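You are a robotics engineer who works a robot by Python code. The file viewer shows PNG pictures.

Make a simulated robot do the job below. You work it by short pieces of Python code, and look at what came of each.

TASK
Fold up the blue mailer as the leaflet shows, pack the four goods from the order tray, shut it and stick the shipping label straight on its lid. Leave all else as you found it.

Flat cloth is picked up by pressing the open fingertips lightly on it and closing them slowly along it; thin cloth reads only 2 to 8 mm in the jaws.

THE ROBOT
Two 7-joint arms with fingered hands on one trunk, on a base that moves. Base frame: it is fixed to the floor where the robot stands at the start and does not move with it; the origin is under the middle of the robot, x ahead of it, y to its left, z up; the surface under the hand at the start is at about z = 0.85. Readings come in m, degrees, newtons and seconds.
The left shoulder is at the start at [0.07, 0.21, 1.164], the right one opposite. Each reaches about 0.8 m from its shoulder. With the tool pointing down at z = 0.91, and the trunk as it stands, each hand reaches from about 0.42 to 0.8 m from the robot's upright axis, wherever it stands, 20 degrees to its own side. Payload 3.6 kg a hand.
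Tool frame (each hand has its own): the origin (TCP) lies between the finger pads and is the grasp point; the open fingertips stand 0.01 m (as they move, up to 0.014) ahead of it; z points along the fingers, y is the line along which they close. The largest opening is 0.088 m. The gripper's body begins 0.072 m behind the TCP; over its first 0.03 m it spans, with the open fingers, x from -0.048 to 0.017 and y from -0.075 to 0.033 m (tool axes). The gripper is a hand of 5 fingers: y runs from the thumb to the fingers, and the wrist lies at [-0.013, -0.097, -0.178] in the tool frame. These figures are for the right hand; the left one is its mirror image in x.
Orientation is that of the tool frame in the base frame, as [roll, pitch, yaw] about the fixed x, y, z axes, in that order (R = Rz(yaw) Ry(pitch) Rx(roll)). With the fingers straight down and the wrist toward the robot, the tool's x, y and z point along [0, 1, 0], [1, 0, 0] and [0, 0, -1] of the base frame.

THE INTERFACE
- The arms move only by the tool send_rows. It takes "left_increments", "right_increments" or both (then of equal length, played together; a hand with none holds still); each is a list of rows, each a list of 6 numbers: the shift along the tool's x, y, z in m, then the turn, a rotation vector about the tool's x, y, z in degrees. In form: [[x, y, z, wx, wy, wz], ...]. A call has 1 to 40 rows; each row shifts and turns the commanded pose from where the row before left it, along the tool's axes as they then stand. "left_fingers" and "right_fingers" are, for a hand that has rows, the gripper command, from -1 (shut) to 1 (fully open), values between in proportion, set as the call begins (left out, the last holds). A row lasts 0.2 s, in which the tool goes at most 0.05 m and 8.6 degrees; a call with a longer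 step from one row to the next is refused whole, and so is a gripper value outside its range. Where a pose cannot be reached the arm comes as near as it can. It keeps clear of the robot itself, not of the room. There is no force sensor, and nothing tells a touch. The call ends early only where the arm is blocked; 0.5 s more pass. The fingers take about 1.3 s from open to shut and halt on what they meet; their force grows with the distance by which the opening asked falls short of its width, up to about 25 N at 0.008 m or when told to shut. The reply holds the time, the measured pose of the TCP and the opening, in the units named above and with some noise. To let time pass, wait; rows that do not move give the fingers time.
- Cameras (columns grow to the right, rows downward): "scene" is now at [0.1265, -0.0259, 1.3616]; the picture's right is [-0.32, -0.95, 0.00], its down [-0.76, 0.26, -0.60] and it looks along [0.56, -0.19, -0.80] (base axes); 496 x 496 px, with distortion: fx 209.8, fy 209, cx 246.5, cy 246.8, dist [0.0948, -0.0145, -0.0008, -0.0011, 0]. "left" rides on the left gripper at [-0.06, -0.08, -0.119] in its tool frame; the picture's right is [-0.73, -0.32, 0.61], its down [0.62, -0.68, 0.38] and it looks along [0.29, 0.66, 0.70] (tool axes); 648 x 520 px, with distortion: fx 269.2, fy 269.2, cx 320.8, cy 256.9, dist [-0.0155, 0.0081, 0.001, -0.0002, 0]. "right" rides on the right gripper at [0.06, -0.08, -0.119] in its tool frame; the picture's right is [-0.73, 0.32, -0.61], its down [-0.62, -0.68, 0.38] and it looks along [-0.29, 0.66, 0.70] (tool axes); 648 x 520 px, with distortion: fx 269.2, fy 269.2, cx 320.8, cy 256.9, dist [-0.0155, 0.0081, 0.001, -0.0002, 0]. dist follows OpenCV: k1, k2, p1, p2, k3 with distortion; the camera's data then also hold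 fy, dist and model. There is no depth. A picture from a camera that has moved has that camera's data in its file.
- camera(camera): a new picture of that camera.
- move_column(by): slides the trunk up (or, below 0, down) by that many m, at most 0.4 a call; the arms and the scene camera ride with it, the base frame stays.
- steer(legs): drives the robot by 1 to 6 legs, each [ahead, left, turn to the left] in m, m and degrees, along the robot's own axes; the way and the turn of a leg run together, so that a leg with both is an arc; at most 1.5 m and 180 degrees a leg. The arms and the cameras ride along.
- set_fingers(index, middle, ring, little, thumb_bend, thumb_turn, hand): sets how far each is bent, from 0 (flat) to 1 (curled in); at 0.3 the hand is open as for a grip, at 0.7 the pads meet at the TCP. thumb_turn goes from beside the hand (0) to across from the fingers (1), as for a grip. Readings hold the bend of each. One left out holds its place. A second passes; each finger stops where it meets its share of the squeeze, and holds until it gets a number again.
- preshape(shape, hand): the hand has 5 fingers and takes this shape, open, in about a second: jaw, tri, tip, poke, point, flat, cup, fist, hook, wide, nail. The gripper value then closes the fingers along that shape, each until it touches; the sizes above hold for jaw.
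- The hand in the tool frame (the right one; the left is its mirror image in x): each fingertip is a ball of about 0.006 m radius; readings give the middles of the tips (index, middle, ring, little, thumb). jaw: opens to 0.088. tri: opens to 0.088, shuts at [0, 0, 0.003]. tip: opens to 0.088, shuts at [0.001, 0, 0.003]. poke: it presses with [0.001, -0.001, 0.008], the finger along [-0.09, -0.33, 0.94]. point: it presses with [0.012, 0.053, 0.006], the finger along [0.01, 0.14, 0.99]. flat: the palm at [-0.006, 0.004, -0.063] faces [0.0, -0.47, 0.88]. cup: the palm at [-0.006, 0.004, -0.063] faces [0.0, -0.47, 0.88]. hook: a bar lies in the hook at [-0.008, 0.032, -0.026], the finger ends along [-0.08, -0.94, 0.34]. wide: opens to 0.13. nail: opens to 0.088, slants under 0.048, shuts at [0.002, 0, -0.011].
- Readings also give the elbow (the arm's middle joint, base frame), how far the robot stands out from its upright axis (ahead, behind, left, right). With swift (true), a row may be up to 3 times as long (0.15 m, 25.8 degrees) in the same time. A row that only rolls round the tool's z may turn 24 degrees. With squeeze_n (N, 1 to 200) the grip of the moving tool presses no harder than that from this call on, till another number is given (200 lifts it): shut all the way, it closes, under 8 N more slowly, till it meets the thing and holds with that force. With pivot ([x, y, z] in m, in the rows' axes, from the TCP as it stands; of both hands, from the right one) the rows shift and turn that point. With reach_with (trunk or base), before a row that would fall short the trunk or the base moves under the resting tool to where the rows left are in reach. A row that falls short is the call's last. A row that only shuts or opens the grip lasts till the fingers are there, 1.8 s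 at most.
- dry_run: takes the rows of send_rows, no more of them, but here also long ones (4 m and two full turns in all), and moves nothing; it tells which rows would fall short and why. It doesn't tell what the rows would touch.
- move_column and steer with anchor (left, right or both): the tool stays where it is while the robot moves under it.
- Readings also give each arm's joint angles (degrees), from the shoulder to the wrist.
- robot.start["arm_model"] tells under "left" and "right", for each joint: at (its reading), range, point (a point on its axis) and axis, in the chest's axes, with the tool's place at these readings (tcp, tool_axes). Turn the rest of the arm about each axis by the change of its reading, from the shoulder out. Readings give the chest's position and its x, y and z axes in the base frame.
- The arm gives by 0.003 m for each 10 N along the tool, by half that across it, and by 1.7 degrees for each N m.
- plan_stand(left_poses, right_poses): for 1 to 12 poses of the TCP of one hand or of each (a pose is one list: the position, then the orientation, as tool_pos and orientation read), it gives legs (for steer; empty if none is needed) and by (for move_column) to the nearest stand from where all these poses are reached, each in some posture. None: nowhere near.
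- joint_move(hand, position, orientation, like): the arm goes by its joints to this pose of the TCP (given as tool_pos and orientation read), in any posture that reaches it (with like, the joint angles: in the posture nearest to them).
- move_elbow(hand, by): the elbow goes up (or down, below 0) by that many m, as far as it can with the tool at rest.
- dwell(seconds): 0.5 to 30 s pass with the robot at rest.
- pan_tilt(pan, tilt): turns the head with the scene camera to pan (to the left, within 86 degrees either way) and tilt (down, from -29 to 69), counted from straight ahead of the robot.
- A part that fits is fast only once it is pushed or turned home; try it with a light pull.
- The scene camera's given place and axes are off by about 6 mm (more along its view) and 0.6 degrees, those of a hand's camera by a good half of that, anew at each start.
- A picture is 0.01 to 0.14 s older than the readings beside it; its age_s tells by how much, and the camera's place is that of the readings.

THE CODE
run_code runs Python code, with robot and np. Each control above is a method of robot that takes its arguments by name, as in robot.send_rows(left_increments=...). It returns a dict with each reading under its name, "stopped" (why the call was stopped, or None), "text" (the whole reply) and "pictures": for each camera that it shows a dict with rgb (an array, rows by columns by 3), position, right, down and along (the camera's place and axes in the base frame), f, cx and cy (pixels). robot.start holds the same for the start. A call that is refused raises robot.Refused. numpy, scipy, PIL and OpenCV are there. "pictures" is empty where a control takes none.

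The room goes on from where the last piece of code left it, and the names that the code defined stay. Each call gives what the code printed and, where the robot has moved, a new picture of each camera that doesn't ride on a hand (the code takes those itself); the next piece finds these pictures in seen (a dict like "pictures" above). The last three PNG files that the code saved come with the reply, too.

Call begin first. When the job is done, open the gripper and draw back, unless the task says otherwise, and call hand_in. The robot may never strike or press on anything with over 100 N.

Request:
begin()

```text
The code runs in /workdir/runs/start0.
t: 0.0
left_tool_pos: [0.4698, 0.0638, 1.0913]
left_orientation: [-180.0, -0.1, 90.1]
left_opening: 0.0879
left_shape: jaw
left_bend: [0.3, 0.3, 0.3, 0.3, 0.3, 0.97]
left_fingertips: [[-0.0047, 0.049, 0.002], [0.0091, 0.0493, 0.003], [0.0232, 0.0502, 0.0], [0.0352, 0.048, -0.0166], [-0.0006, -0.0506, 0.0011]]
left_joint angles: [118.9, 34.7, -100.2, 121.0, 76.4, -80.9, 88.0]
left_elbow: [0.3087, 0.3614, 1.2909]
right_tool_pos: [0.4727, -0.3157, 1.0779]
right_orientation: [-180.0, -0.1, 90.1]
right_opening: 0.0875
right_shape: jaw
right_bend: [0.3, 0.3, 0.3, 0.3, 0.3, 0.97]
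right_fingertips: [[0.0047, 0.049, 0.0024], [-0.0089, 0.0494, 0.0027], [-0.0225, 0.0497, 0.0002], [-0.0358, 0.0483, -0.0158], [-0.0003, -0.0501, 0.0008]]
right_joint angles: [-11.2, 118.3, 15.0, 122.8, 86.9, -49.5, 49.6]
right_elbow: [0.1285, -0.4799, 1.3064]
trunk travel left (down, up): [-0.7, 0.24]
robot x, y, heading: [-0.004, -0.0012, -0.1]
stands out: [0.537, 0.267, 0.425, 0.556]
chest position: [0.0026, -0.0018, 1.1645]
chest axes: [[1.0, 0.0, -0.0023], [0.0, 1.0, 0.0008], [0.0023, -0.0008, 1.0]]
head pan, tilt: [-18.6, 53.3]
at 0 s; pictures: scene
```

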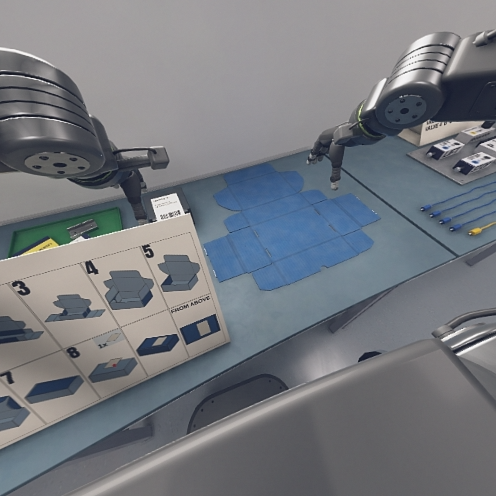

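```python
from PIL import Image
import cv2, json
print(robot.start.keys())
print(robot.start['text'] if 'text' in robot.start else '')
def save(p,name,scale=1):
    im=Image.fromarray(p['rgb'])
    if scale!=1: im=im.resize((int(im.width*scale),int(im.height*scale)),Image.LANCZOS)
    im.save(name)
for c in ['scene','left','right']:
    r=robot.camera(camera=c)
    p=r['pictures'][c]
    print({k:v for k,v in p.items() if k!='rgb'})
    save(p,c+'.png',2)
print(r.keys())
print(robot.start['arm_model'])
```

```text
dict_keys(['stopped', 'text', 't', 'left_tool_pos', 'left_orientation', 'left_opening', 'left_shape', 'left_bend', 'left_fingertips', 'left_joint angles', 'left_elbow', 'right_tool_pos', 'right_orientation', 'right_opening', 'right_shape', 'right_bend', 'right_fingertips', 'right_joint angles', 'right_elbow', 'trunk travel left (down, up)', 'robot x, y, heading', 'stands out', 'chest position', 'chest axes', 'head pan, tilt', 'pictures', 'arm_model'])
t: 0.0
left_tool_pos: [0.4698, 0.0638, 1.0913]
left_orientation: [-180.0, -0.1, 90.1]
left_opening: 0.0879
left_shape: jaw
left_bend: [0.3, 0.3, 0.3, 0.3, 0.3, 0.97]
left_fingertips: [[-0.0047, 0.049, 0.002], [0.0091, 0.0493, 0.003], [0.0232, 0.0502, 0.0], [0.0352, 0.048, -0.0166], [-0.0006, -0.0506, 0.0011]]
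left_joint angles: [118.9, 34.7, -100.2, 121.0, 76.4, -80.9, 88.0]
left_elbow: [0.3087, 0.3614, 1.2909]
right_tool_pos: [0.4727, -0.3157, 1.0779]
right_orientation: [-180.0, -0.1, 90.1]
right_opening: 0.0875
right_shape: jaw
right_bend: [0.3, 0.3, 0.3, 0.3, 0.3, 0.97]
right_fingertips: [[0.0047, 0.049, 0.0024], [-0.0089, 0.0494, 0.0027], [-0.0225, 0.0497, 0.0002], [-0.0358, 0.0483, -0.0158], [-0.0003, -0.0501, 0.0008]]
right_joint angles: [-11.2, 118.3, 15.0, 122.8, 86.9, -49.5, 49.6]
right_elbow: [0.1285, -0.4799, 1.3064]
trunk travel left (down, up): [-0.7, 0.24]
robot x, y, heading: [-0.004, -0.0012, -0.1]
stands out: [0.537, 0.267, 0.425, 0.556]
chest position: [0.0026, -0.0018, 1.1645]
chest axes: [[1.0, 0.0, -0.0023], [0.0, 1.0, 0.0008], [0.0023, -0.0008, 1.0]]
head pan, tilt: [-18.6, 53.3]
{'position': array([ 0.1265, -0.0259,  1.3616]), 'right': array([-0.3196, -0.9476,  0.    ]), 'down': array([-0.7608,  0.2566, -0.5961]), 'along': array([ 0.5648, -0.1905, -0.8029]), 'f': 209.8, 'cx': 246.5, 'cy': 246.8, 'fy': 209.0, 'dist': array([ 0.0948, -0.0145, -0.0008, -0.0011,  0.    ]), 'model': 'radial', 'age_s': 0.083}
{'position': array([0.3902, 0.0032, 1.2106]), 'right': array([-0.3225, -0.7259, -0.6075]), 'down': array([-0.6834,  0.6226, -0.3812]), 'along': array([ 0.6549,  0.2921, -0.6969]), 'f': 269.2, 'cx': 320.8, 'cy': 256.9, 'fy': 269.2, 'dist': array([-0.0155,  0.0081,  0.001 , -0.0002,  0.    ]), 'model': 'radial', 'age_s': 0.08}
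{'position': array([ 0.3934, -0.2557,  1.1947]), 'right': array([ 0.3234, -0.726 ,  0.6069]), 'down': array([-0.6815, -0.6238, -0.3829]), 'along': array([ 0.6565, -0.2898, -0.6964]), 'f': 269.2, 'cx': 320.8, 'cy': 256.9, 'fy': 269.2, 'dist': array([-0.0155,  0.0081,  0.001 , -0.0002,  0.    ]), 'model': 'radial', 'age_s': 0.1}
dict_keys(['stopped', 'text', 'taken', 'pictures'])
{'left': {'at': [118.9, 34.74, -100.25, 121.03, 76.44, -80.92, 88.04], 'range': [[-66.0, 170.0], [-23.0, 147.0], [-147.0, 147.0], [2.0, 144.0], [-164.0, 164.0], [-81.0, 81.0], [-172.0, 172.0]], 'point': [[0.0673, 0.1433, 0.0002], [0.0673, 0.2112, 0.0001], [0.1334, 0.2637, 0.0368], [0.3045, 0.3626, 0.1257], [0.3426, 0.2728, 0.1277], [0.3671, 0.0774, 0.1069], [0.4003, 0.0774, 0.0631]], 'axis': [[0.0, -1.0, 0.0008], [-0.4853, 0.0007, 0.8744], [-0.7185, -0.5702, -0.3983], [0.3889, 0.1454, -0.9097], [-0.1238, 0.9868, 0.1048], [-0.7963, -0.0357, -0.6039], [-0.6043, -0.0004, 0.7968]], 'slides': [False, False, False, False, False, False, False], 'tcp': [0.4645, 0.0648, -0.0706], 'tool_axes': [[-0.0015, 1.0, -0.0006], [1.0, 0.0015, 0.0031], [0.0031, -0.0006, -1.0]]}, 'right': {'at': [-11.19, 118.34, 15.02, 122.75, 86.87, -49.49, 49.62], 'range': [[-66.0, 170.0], [-23.0, 147.0], [-147.0, 147.0], [2.0, 144.0], [-164.0, 164.0], [-81.0, 81.0], [-172.0, 172.0]], 'point': [[0.0673, -0.1414, 0.0004], [0.0673, -0.2093, 0.0005], [0.0757, -0.2903, 0.0434], [0.1241, -0.4756, 0.1447], [0.215, -0.4412, 0.1363], [0.3704, -0.3265, 0.0927], [0.4037, -0.3265, 0.0489]], 'axis': [[0.0, -1.0, 0.0008], [-0.9814, 0.0002, 0.1917], [0.091, -0.8798, 0.4666], [-0.0914, 0.4592, 0.8836], [0.7847, 0.5795, -0.22], [0.6071, -0.6472, 0.461], [0.6046, -0.0002, -0.7965]], 'slides': [False, False, False, False, False, False, False], 'tcp':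 [0.4679, -0.314, -0.0848], 'tool_axes': [[-0.0006, 1.0, -0.0007], [1.0, 0.0006, 0.0035], [0.0035, -0.0007, -1.0]]}}
at 0 s; pictures: scene.png, left.png, right.png
```

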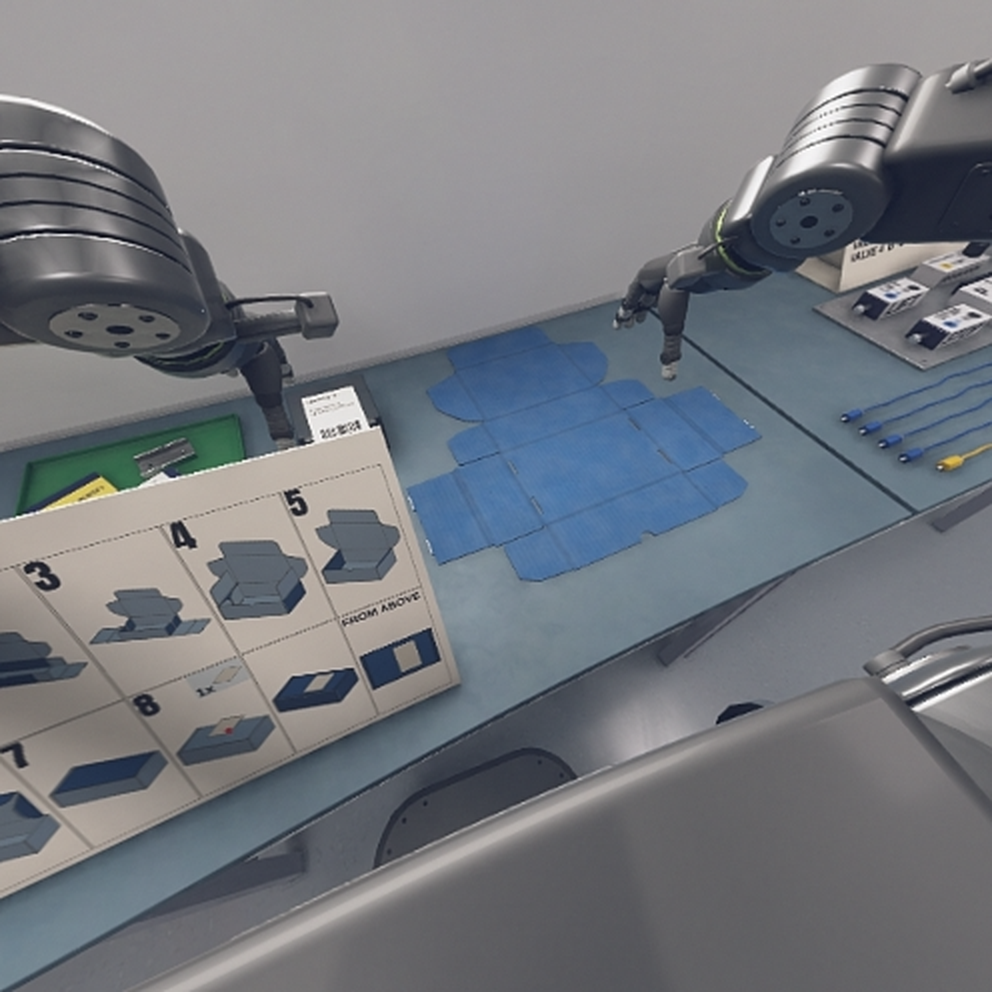

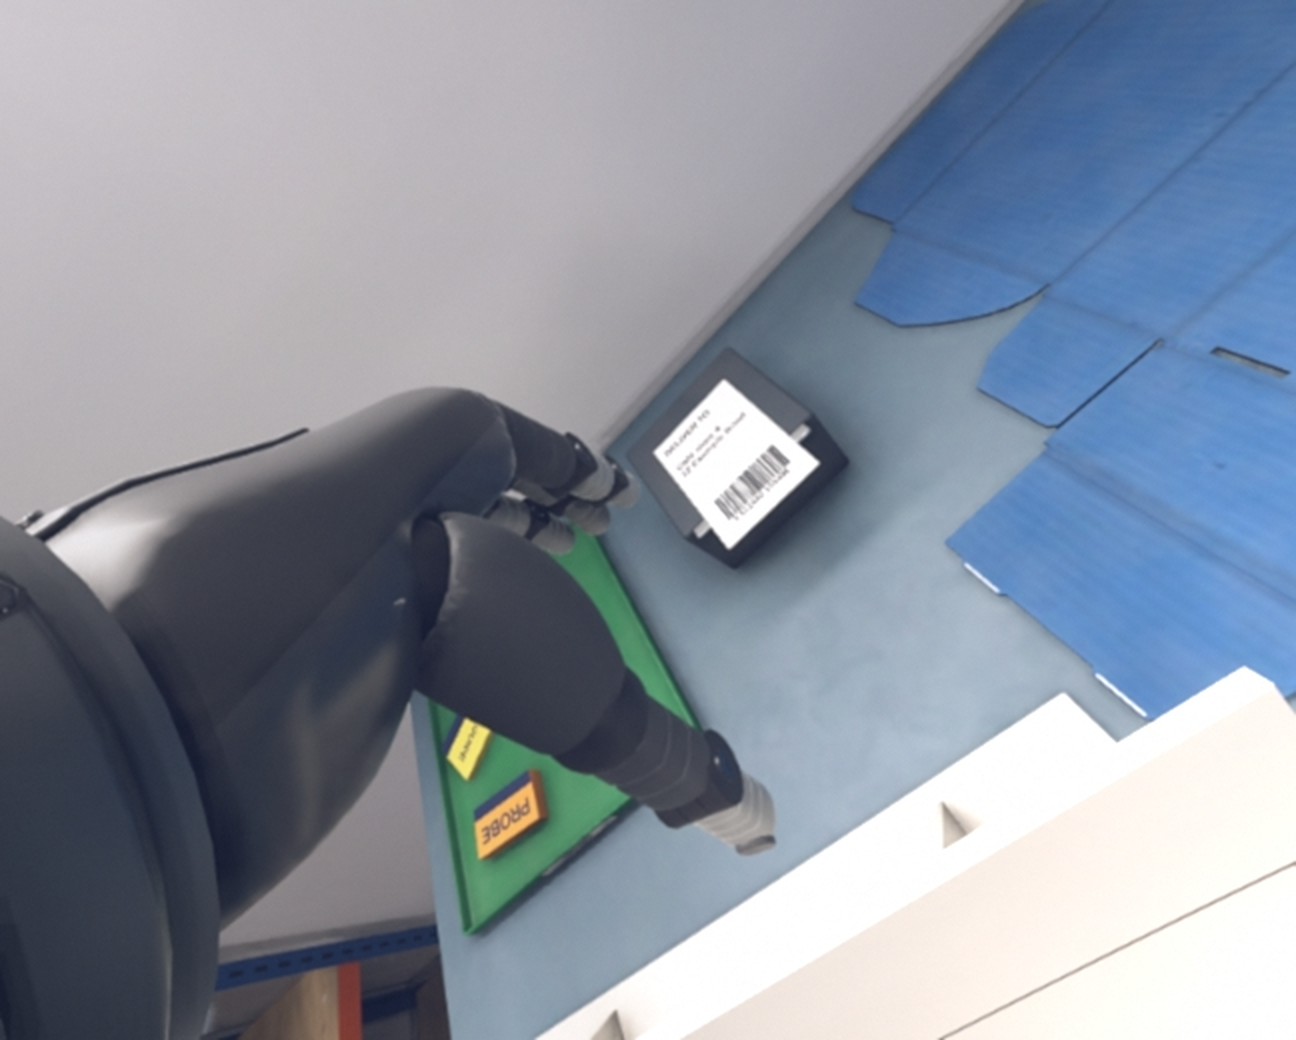

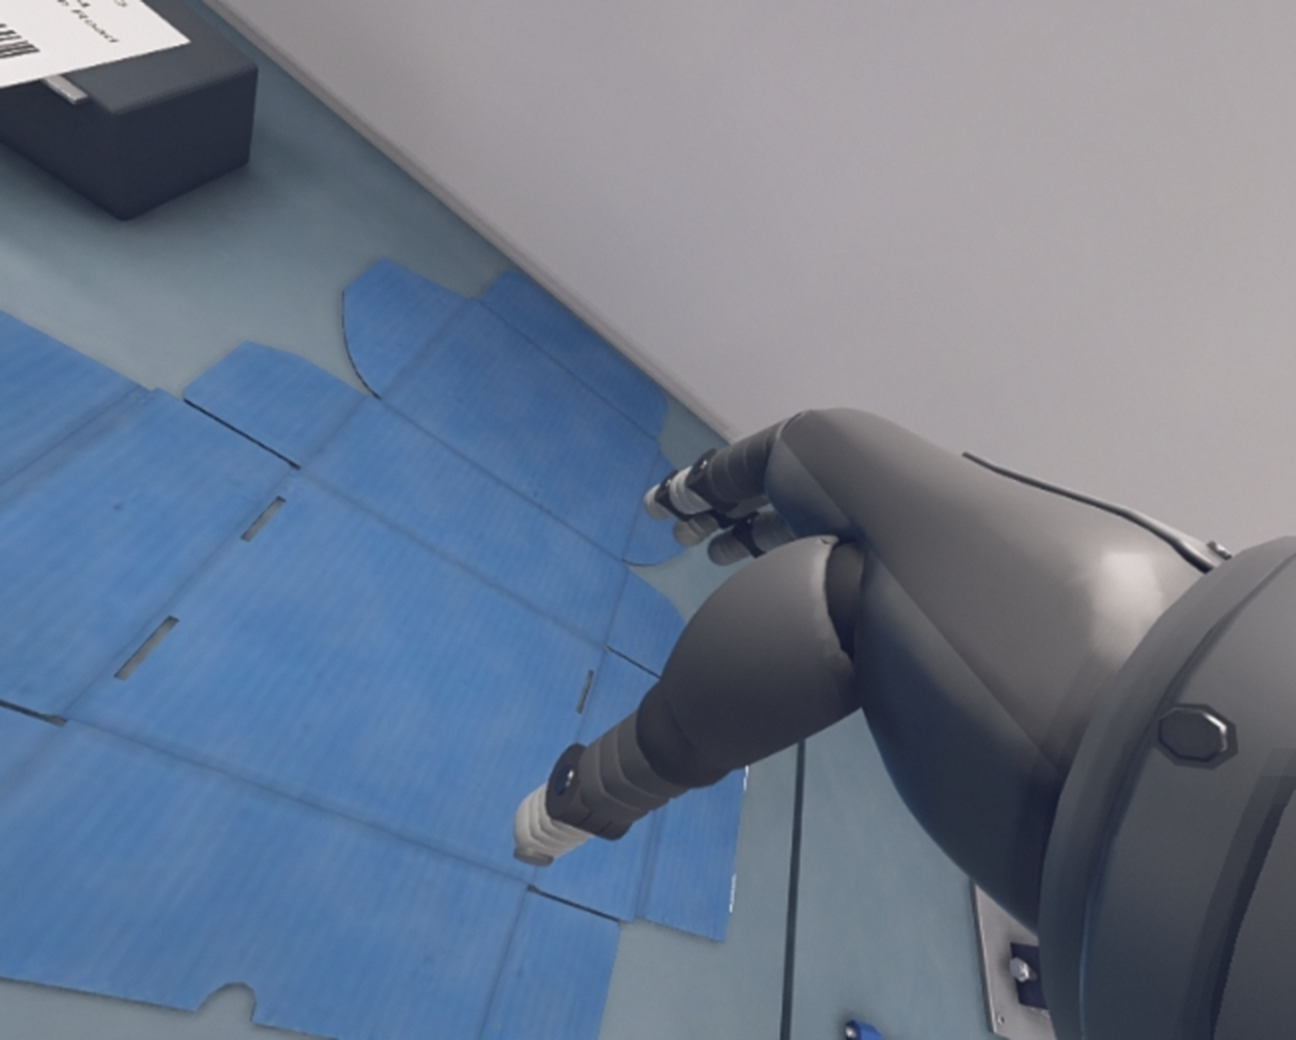

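```python
r=robot.pan_tilt(pan=35,tilt=55)
print(r['text'])
p=robot.camera(camera='scene')['pictures']['scene']
save(p,'scene.png',3)
```

```text
t: 1.6
left_tool_pos: [0.4695, 0.064, 1.0911]
left_orientation: [-179.9, -0.1, 90.1]
left_opening: 0.0879
left_shape: jaw
left_bend: [0.3, 0.3, 0.3, 0.3, 0.3, 0.97]
left_fingertips: [[-0.0047, 0.049, 0.002], [0.0091, 0.0493, 0.003], [0.0232, 0.0502, 0.0], [0.0352, 0.048, -0.0166], [-0.0006, -0.0506, 0.0011]]
left_joint angles: [118.9, 34.7, -100.2, 121.0, 76.5, -81.0, 88.0]
left_elbow: [0.308, 0.3619, 1.2892]
right_tool_pos: [0.4725, -0.3156, 1.0779]
right_orientation: [-180.0, -0.1, 90.1]
right_opening: 0.0875
right_shape: jaw
right_bend: [0.3, 0.3, 0.3, 0.3, 0.3, 0.97]
right_fingertips: [[0.0047, 0.049, 0.0024], [-0.0089, 0.0494, 0.0027], [-0.0225, 0.0497, 0.0002], [-0.0358, 0.0483, -0.0158], [-0.0003, -0.0501, 0.0008]]
right_joint angles: [-11.2, 118.3, 15.0, 122.7, 87.0, -49.5, 49.5]
right_elbow: [0.1285, -0.4799, 1.3064]
trunk travel left (down, up): [-0.7, 0.24]
robot x, y, heading: [-0.004, -0.0012, -0.1]
stands out: [0.537, 0.267, 0.425, 0.556]
chest position: [0.0026, -0.0018, 1.1645]
chest axes: [[1.0, 0.0, -0.0023], [0.0, 1.0, 0.0008], [0.0023, -0.0008, 1.0]]
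head pan, tilt: [35.0, 55.1]
at 2 s; pictures: scene, scene.png
```

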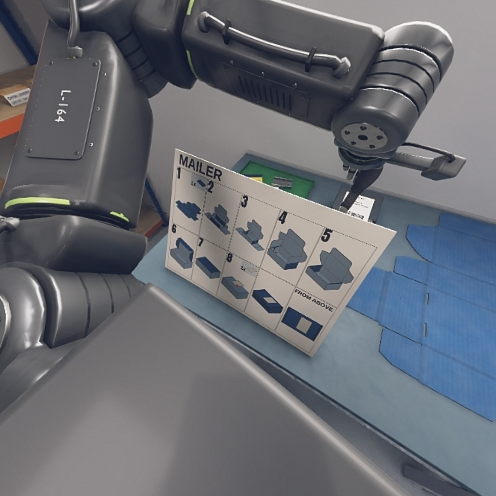

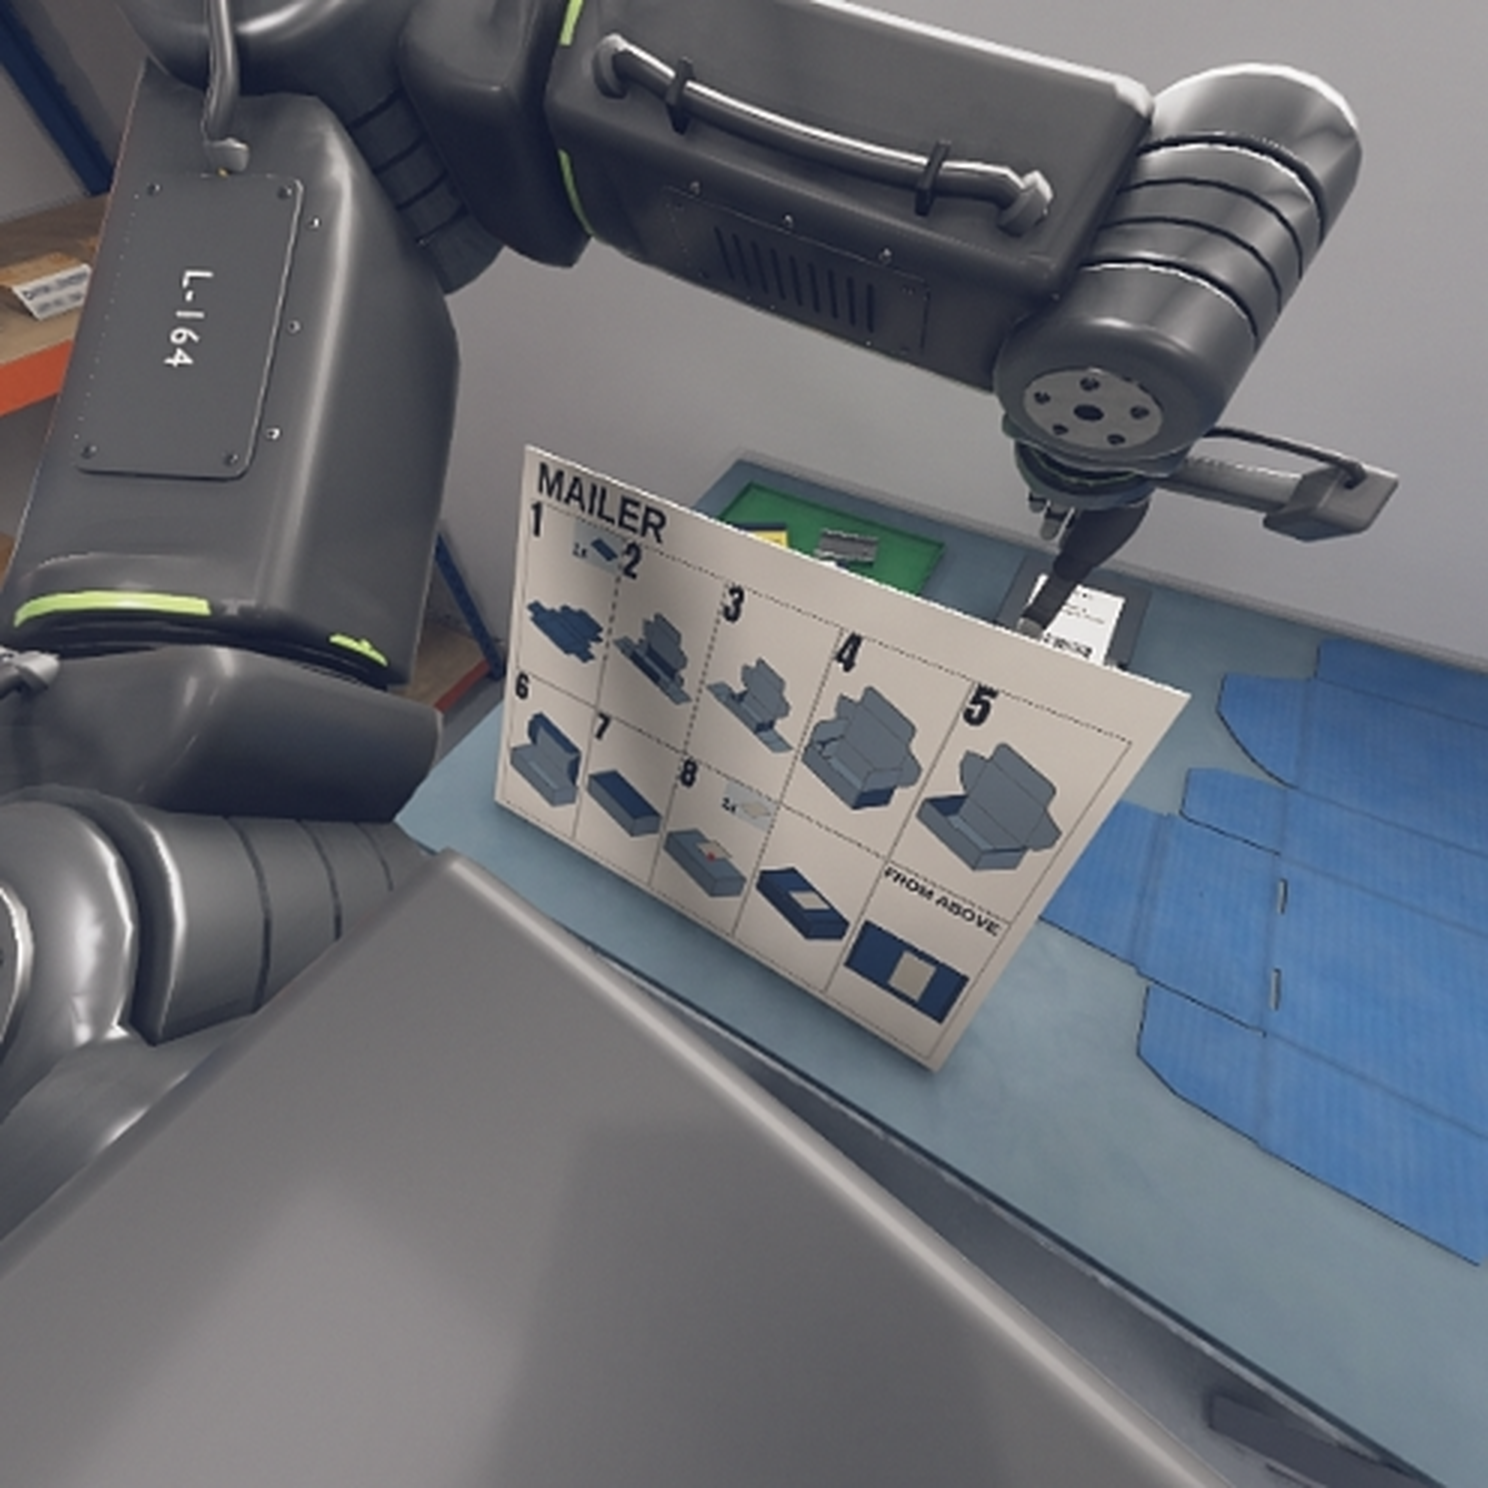

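```python
from scipy.spatial.transform import Rotation as Rot
def camR(p): 
    R=np.array([p['right'],p['down'],p['along']],float)
    u,s,vt=np.linalg.svd(R); return u@vt
def K_(p): return np.array([[p['f'],0,p['cx']],[0,p.get('fy',p['f']),p['cy']],[0,0,1.]])
def proj(p,P):
    P=np.asarray(P,float); sh=P.shape
    Q=(P.reshape(-1,3)-p['position'])@camR(p).T
    z=np.maximum(Q[:,2],1e-6); x=Q[:,0]/z; y=Q[:,1]/z
    k1,k2,p1,p2,k3=p['dist']; r2=x*x+y*y
    rad=1+k1*r2+k2*r2**2+k3*r2**3
    xd=x*rad+2*p1*x*y+p2*(r2+2*x*x); yd=y*rad+p1*(r2+2*y*y)+2*p2*x*y
    uv=np.stack([p['f']*xd+p['cx'],p['fy']*yd+p['cy']],1)
    uv[(Q[:,2]<=0.01)|(r2>4.0)]=-1e4
    return uv.reshape(sh[:-1]+(2,))
def ray(p,uv):
    n=cv2.undistortPointsIter(np.array([[uv]],float),K_(p),np.array(p['dist'],float),None,None,(3,100,1e-9))[0,0]
    d=camR(p).T@np.array([n[0],n[1],1]); return d/np.linalg.norm(d)
def bp(p,uv,z=0.85,s=1):
    uv=(np.array(uv,float)+0.5)/s-0.5
    d=ray(p,uv); return p['position']+d*(z-p['position'][2])/d[2]
def tri(obs):
    A=np.zeros((3,3));b=np.zeros(3);L=[]
    for p,uv,s in obs:
        d=ray(p,(np.array(uv,float)+0.5)/s-0.5);M=np.eye(3)-np.outer(d,d);A+=M;b+=M@p['position'];L.append((M,p['position']))
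    X=np.linalg.solve(A,b)
    return X,[float(np.linalg.norm(M@(X-o))) for M,o in L]
def ortho(p,z,x0,x1,y0,y1,res=0.001,grid=0.05,name=None):
    xs=np.arange(x1,x0,-res);ys=np.arange(y1,y0,-res)
    X,Y=np.meshgrid(xs,ys,indexing='ij')
    uv=proj(p,np.stack([X,Y,np.full_like(X,z)],-1)).astype(np.float32)
    im=cv2.remap(p['rgb'],uv[...,0],uv[...,1],cv2.INTER_CUBIC)
    im=np.ascontiguousarray(im)
    if grid:
        ov=im.copy()
        for x in np.arange(np.ceil(x0/grid)*grid,x1,grid):
            i=int(round((x1-x)/res)); cv2.line(ov,(0,i),(im.shape[1],i),(255,255,0),1); cv2.putText(im,'%.2f'%x,(2,i-2),0,0.45,(255,0,0),1); cv2.putText(ov,'%.2f'%x,(2,i-2),0,0.45,(255,0,0),1)
        for y in np.arange(np.ceil(y0/grid)*grid,y1,grid):
            j=int(round((y1-y)/res)); cv2.line(ov,(j,0),(j,im.shape[0]),(255,255,0),1); cv2.putText(im,'%.2f'%y,(j+2,12),0,0.45,(255,0,0),1); cv2.putText(ov,'%.2f'%y,(j+2,12),0,0.45,(255,0,0),1)
        im=cv2.addWeighted(ov,0.3,im,0.7,0)
    if name: Image.fromarray(im).save(name)
    return im
def cam(c): return robot.camera(camera=c)['pictures'][c]
ps=cam('scene'); pl=cam('left'); pr=cam('right')
p0=robot.start['pictures']['scene']
ortho(p0,0.85,0.2,1.0,-0.8,0.5,name='o1.png')
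ortho(pr,0.85,0.25,0.95,-0.55,0.2,res=0.0007,name='o2.png')
ortho(pl,0.85,0.25,0.95,-0.3,0.6,res=0.0007,name='o3.png')
```

```text
at 2 s; pictures: o1.png, o2.png, o3.png
```

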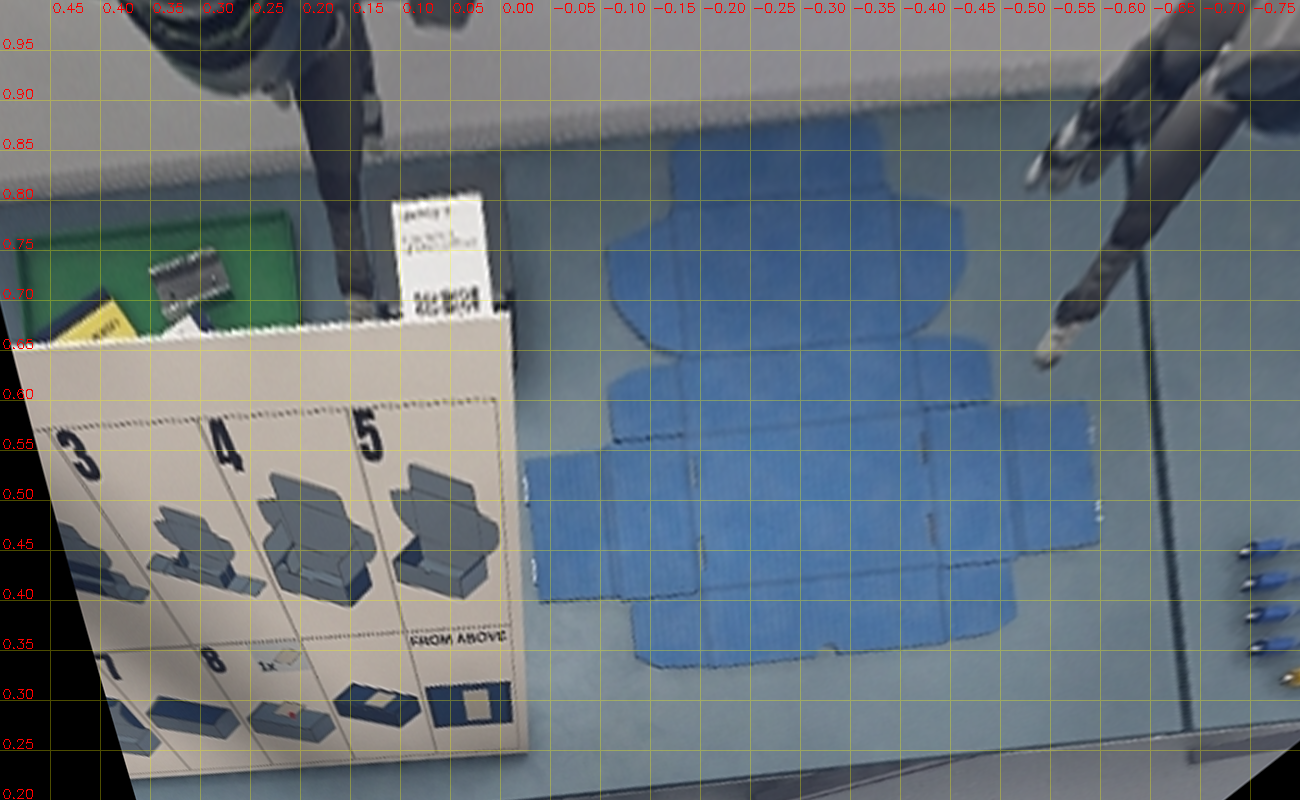

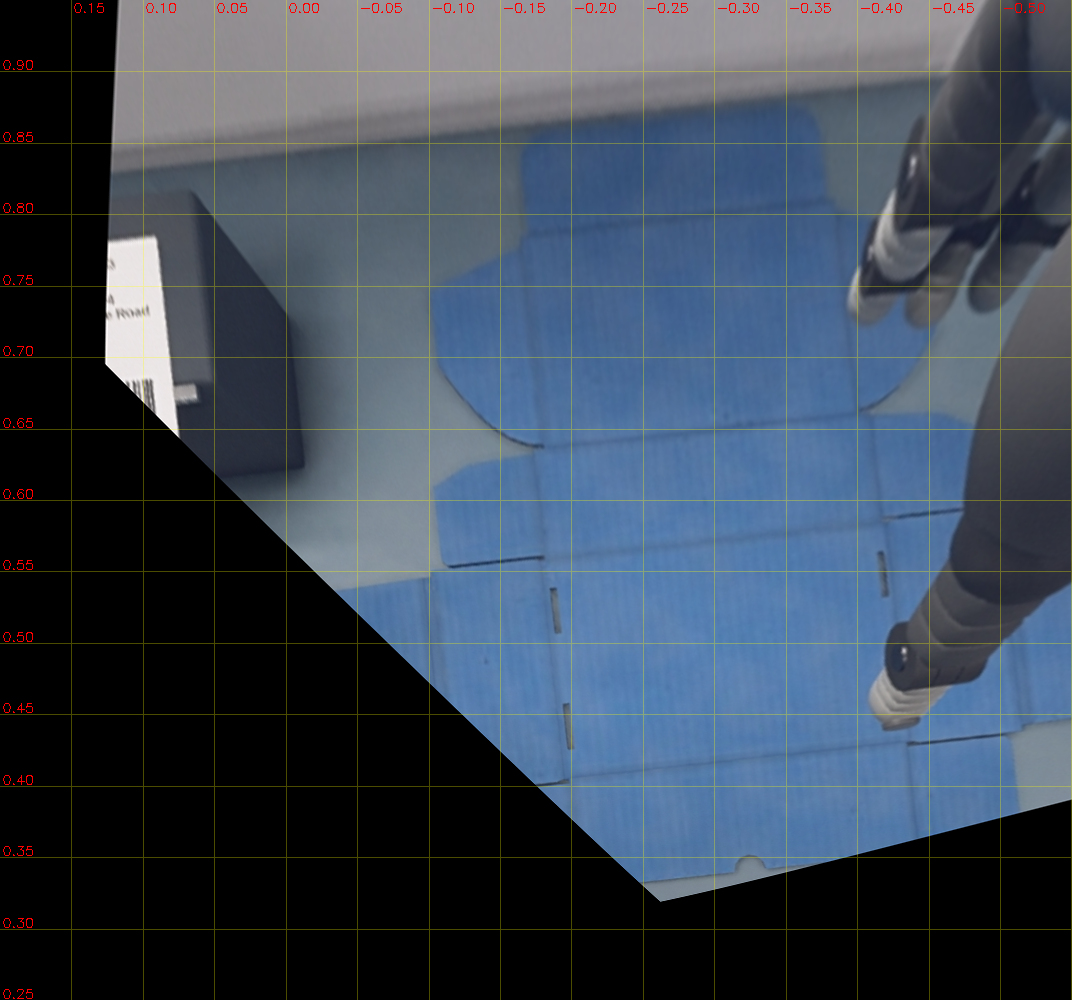

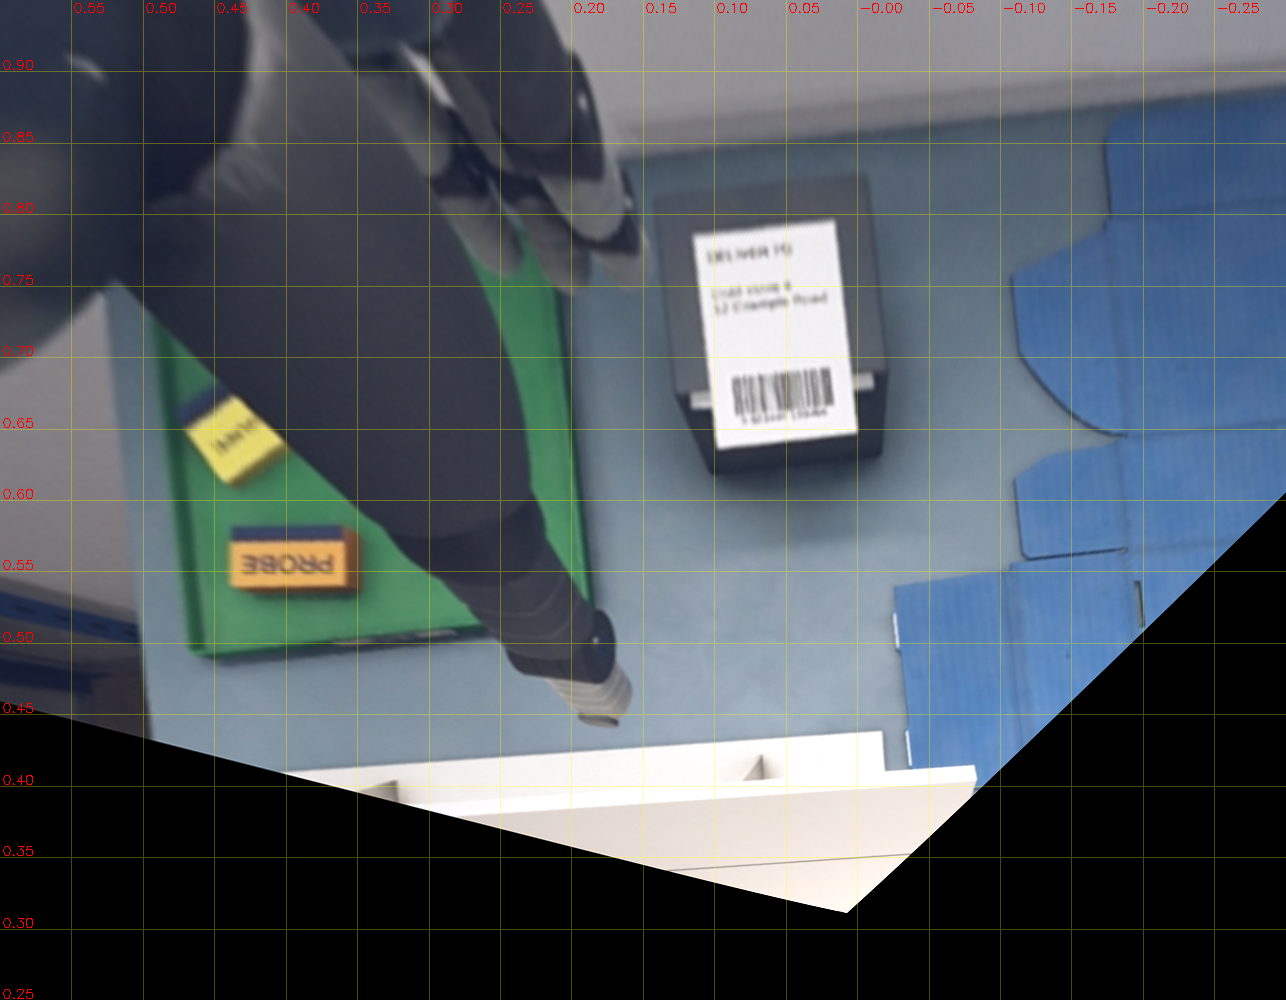

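```python
print(tri([(p0,(381,427),2),(pl,(1270,682),2),(ps,(1189,695),3)]))
print(bp(ps,(936,1074),0.85,3),bp(ps,(497,802),0.85,3), bp(p0,(461,685),0.85,2))
import time
# table height check from slot corner
print(tri([(pl,(1160,341),2),(pr,(299,466),2)]))
print(tri([(pl,(1048,286),2),(pr,(381,399),2)]))
print(tri([(pl,(1215,349),2),(pr,(282,499),2)]))
```

```text
(array([ 0.39382711, -0.01890035,  1.11752458]), [0.001195497134569898, 0.00010865106010226754, 0.0011792157925189421])
[ 0.24885192 -0.03088805  0.85      ] [0.22187342 0.38949234 0.85      ] [ 0.24493278 -0.02759487  0.85      ]
(array([ 0.55806064, -0.18145162,  0.85960223]), [0.001714971734770349, 0.0017149717347700708])
(array([ 0.63524755, -0.18190484,  0.85780295]), [0.0024282138539071544, 0.0024282138539072897])
(array([ 0.53561315, -0.18920934,  0.86051065]), [0.0020739281306317017, 0.0020739281306316306])
at 2 s; pictures: none, as the robot has not moved
```

```python
S={}
def upd(r):
    for k,v in r.items():
        if k not in('pictures','text'): S[k]=v
    return r
def Rof(o): return Rot.from_euler('xyz',o,degrees=True).as_matrix()
def eul(R): return Rot.from_matrix(R).as_euler('xyz',degrees=True).tolist()
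def pose(h): return np.array(S[h+'_tool_pos'],float),Rof(S[h+'_orientation'])
def Rx(a): return Rot.from_euler('x',a,degrees=True).as_matrix()
def Ry(a): return Rot.from_euler('y',a,degrees=True).as_matrix()
def Rz(a): return Rot.from_euler('z',a,degrees=True).as_matrix()
RD=np.array([[0,1,0],[1,0,0],[0,0,-1.]]).T
r=upd(robot.move_column(by=0.15))
print(r['text'])
r=upd(robot.send_rows(right_increments=[[0,0,0,0,0,0]]))
print(r['text'],r['pictures'].keys())
```

```text
t: 4.1
left_tool_pos: [0.4705, 0.0634, 1.2415]
left_orientation: [-179.9, -0.1, 90.1]
left_opening: 0.0879
left_shape: jaw
left_bend: [0.3, 0.3, 0.3, 0.3, 0.3, 0.97]
left_fingertips: [[-0.0047, 0.049, 0.002], [0.0091, 0.0493, 0.003], [0.0232, 0.0502, 0.0], [0.0352, 0.048, -0.0166], [-0.0006, -0.0506, 0.0011]]
left_joint angles: [118.6, 34.8, -100.3, 121.1, 76.3, -81.0, 88.0]
left_elbow: [0.3081, 0.361, 1.4417]
right_tool_pos: [0.4732, -0.3158, 1.225]
right_orientation: [-179.9, -0.1, 90.1]
right_opening: 0.0875
right_shape: jaw
right_bend: [0.3, 0.3, 0.3, 0.3, 0.3, 0.97]
right_fingertips: [[0.0047, 0.049, 0.0024], [-0.0089, 0.0494, 0.0027], [-0.0225, 0.0497, 0.0002], [-0.0358, 0.0483, -0.0158], [-0.0003, -0.0501, 0.0008]]
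right_joint angles: [-11.5, 118.2, 15.1, 122.8, 86.6, -49.5, 49.8]
right_elbow: [0.1285, -0.4749, 1.4596]
trunk travel left (down, up): [-0.85, 0.09]
robot x, y, heading: [-0.004, -0.0012, -0.1]
stands out: [0.538, 0.267, 0.425, 0.557]
chest position: [0.0044, -0.0013, 1.316]
chest axes: [[1.0, 0.0, -0.0026], [0.0, 1.0, 0.0008], [0.0026, -0.0008, 1.0]]
head pan, tilt: [35.1, 55.1]
t: 5.2
left_tool_pos: [0.4708, 0.0635, 1.2417]
left_orientation: [-180.0, -0.1, 90.1]
left_opening: 0.0879
left_shape: jaw
left_bend: [0.3, 0.3, 0.3, 0.3, 0.3, 0.97]
left_fingertips: [[-0.0047, 0.049, 0.002], [0.0091, 0.0493, 0.003], [0.0232, 0.0502, 0.0], [0.0352, 0.048, -0.0166], [-0.0006, -0.0506, 0.0011]]
left_joint angles: [118.7, 34.7, -100.2, 121.0, 76.3, -81.0, 88.1]
left_elbow: [0.3071, 0.3588, 1.4395]
right_tool_pos: [0.4717, -0.3137, 1.2268]
right_orientation: [-180.0, -0.1, 90.1]
right_opening: 0.0875
right_shape: jaw
right_bend: [0.3, 0.3, 0.3, 0.3, 0.3, 0.97]
right_fingertips: [[0.0047, 0.049, 0.0024], [-0.0089, 0.0494, 0.0027], [-0.0225, 0.0497, 0.0002], [-0.0358, 0.0483, -0.0158], [-0.0003, -0.0501, 0.0008]]
right_joint angles: [-11.1, 118.2, 15.1, 123.0, 86.8, -49.7, 49.8]
right_elbow: [0.1282, -0.4756, 1.458]
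right joints allow a turn about the tool's z of: [70.0, -100.0]
trunk travel left (down, up): [-0.85, 0.09]
robot x, y, heading: [-0.004, -0.0012, -0.1]
stands out: [0.536, 0.267, 0.425, 0.557]
chest position: [0.004, -0.0012, 1.3159]
chest axes: [[1.0, 0.0, -0.0023], [0.0, 1.0, 0.0008], [0.0023, -0.0008, 1.0]]
head pan, tilt: [35.1, 55.1] dict_keys([])
at 5 s; pictures: scene
```

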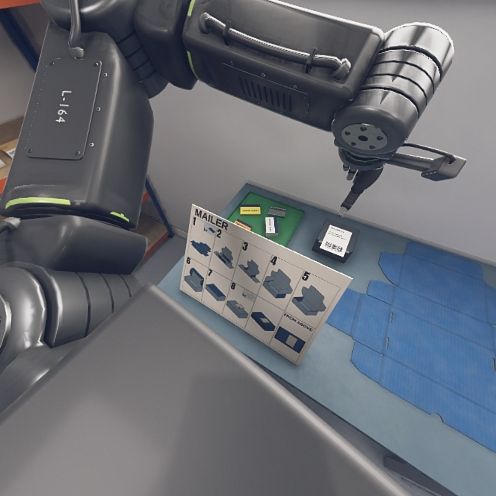

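```python
ims=[]
for pan,tilt in [(85,50),(-85,50),(0,69),(-30,55)]:
    upd(robot.pan_tilt(pan=pan,tilt=tilt)); p=cam('scene'); ims.append(p['rgb'])
Image.fromarray(np.vstack([np.hstack(ims[:2]),np.hstack(ims[2:])])).resize((1488,1488),Image.LANCZOS).save('a.png')
ortho(p,0.85,0.1,1.0,-1.1,0.2,name='o1.png')
```

```text
at 13 s; pictures: scene, a.png, o1.png
```

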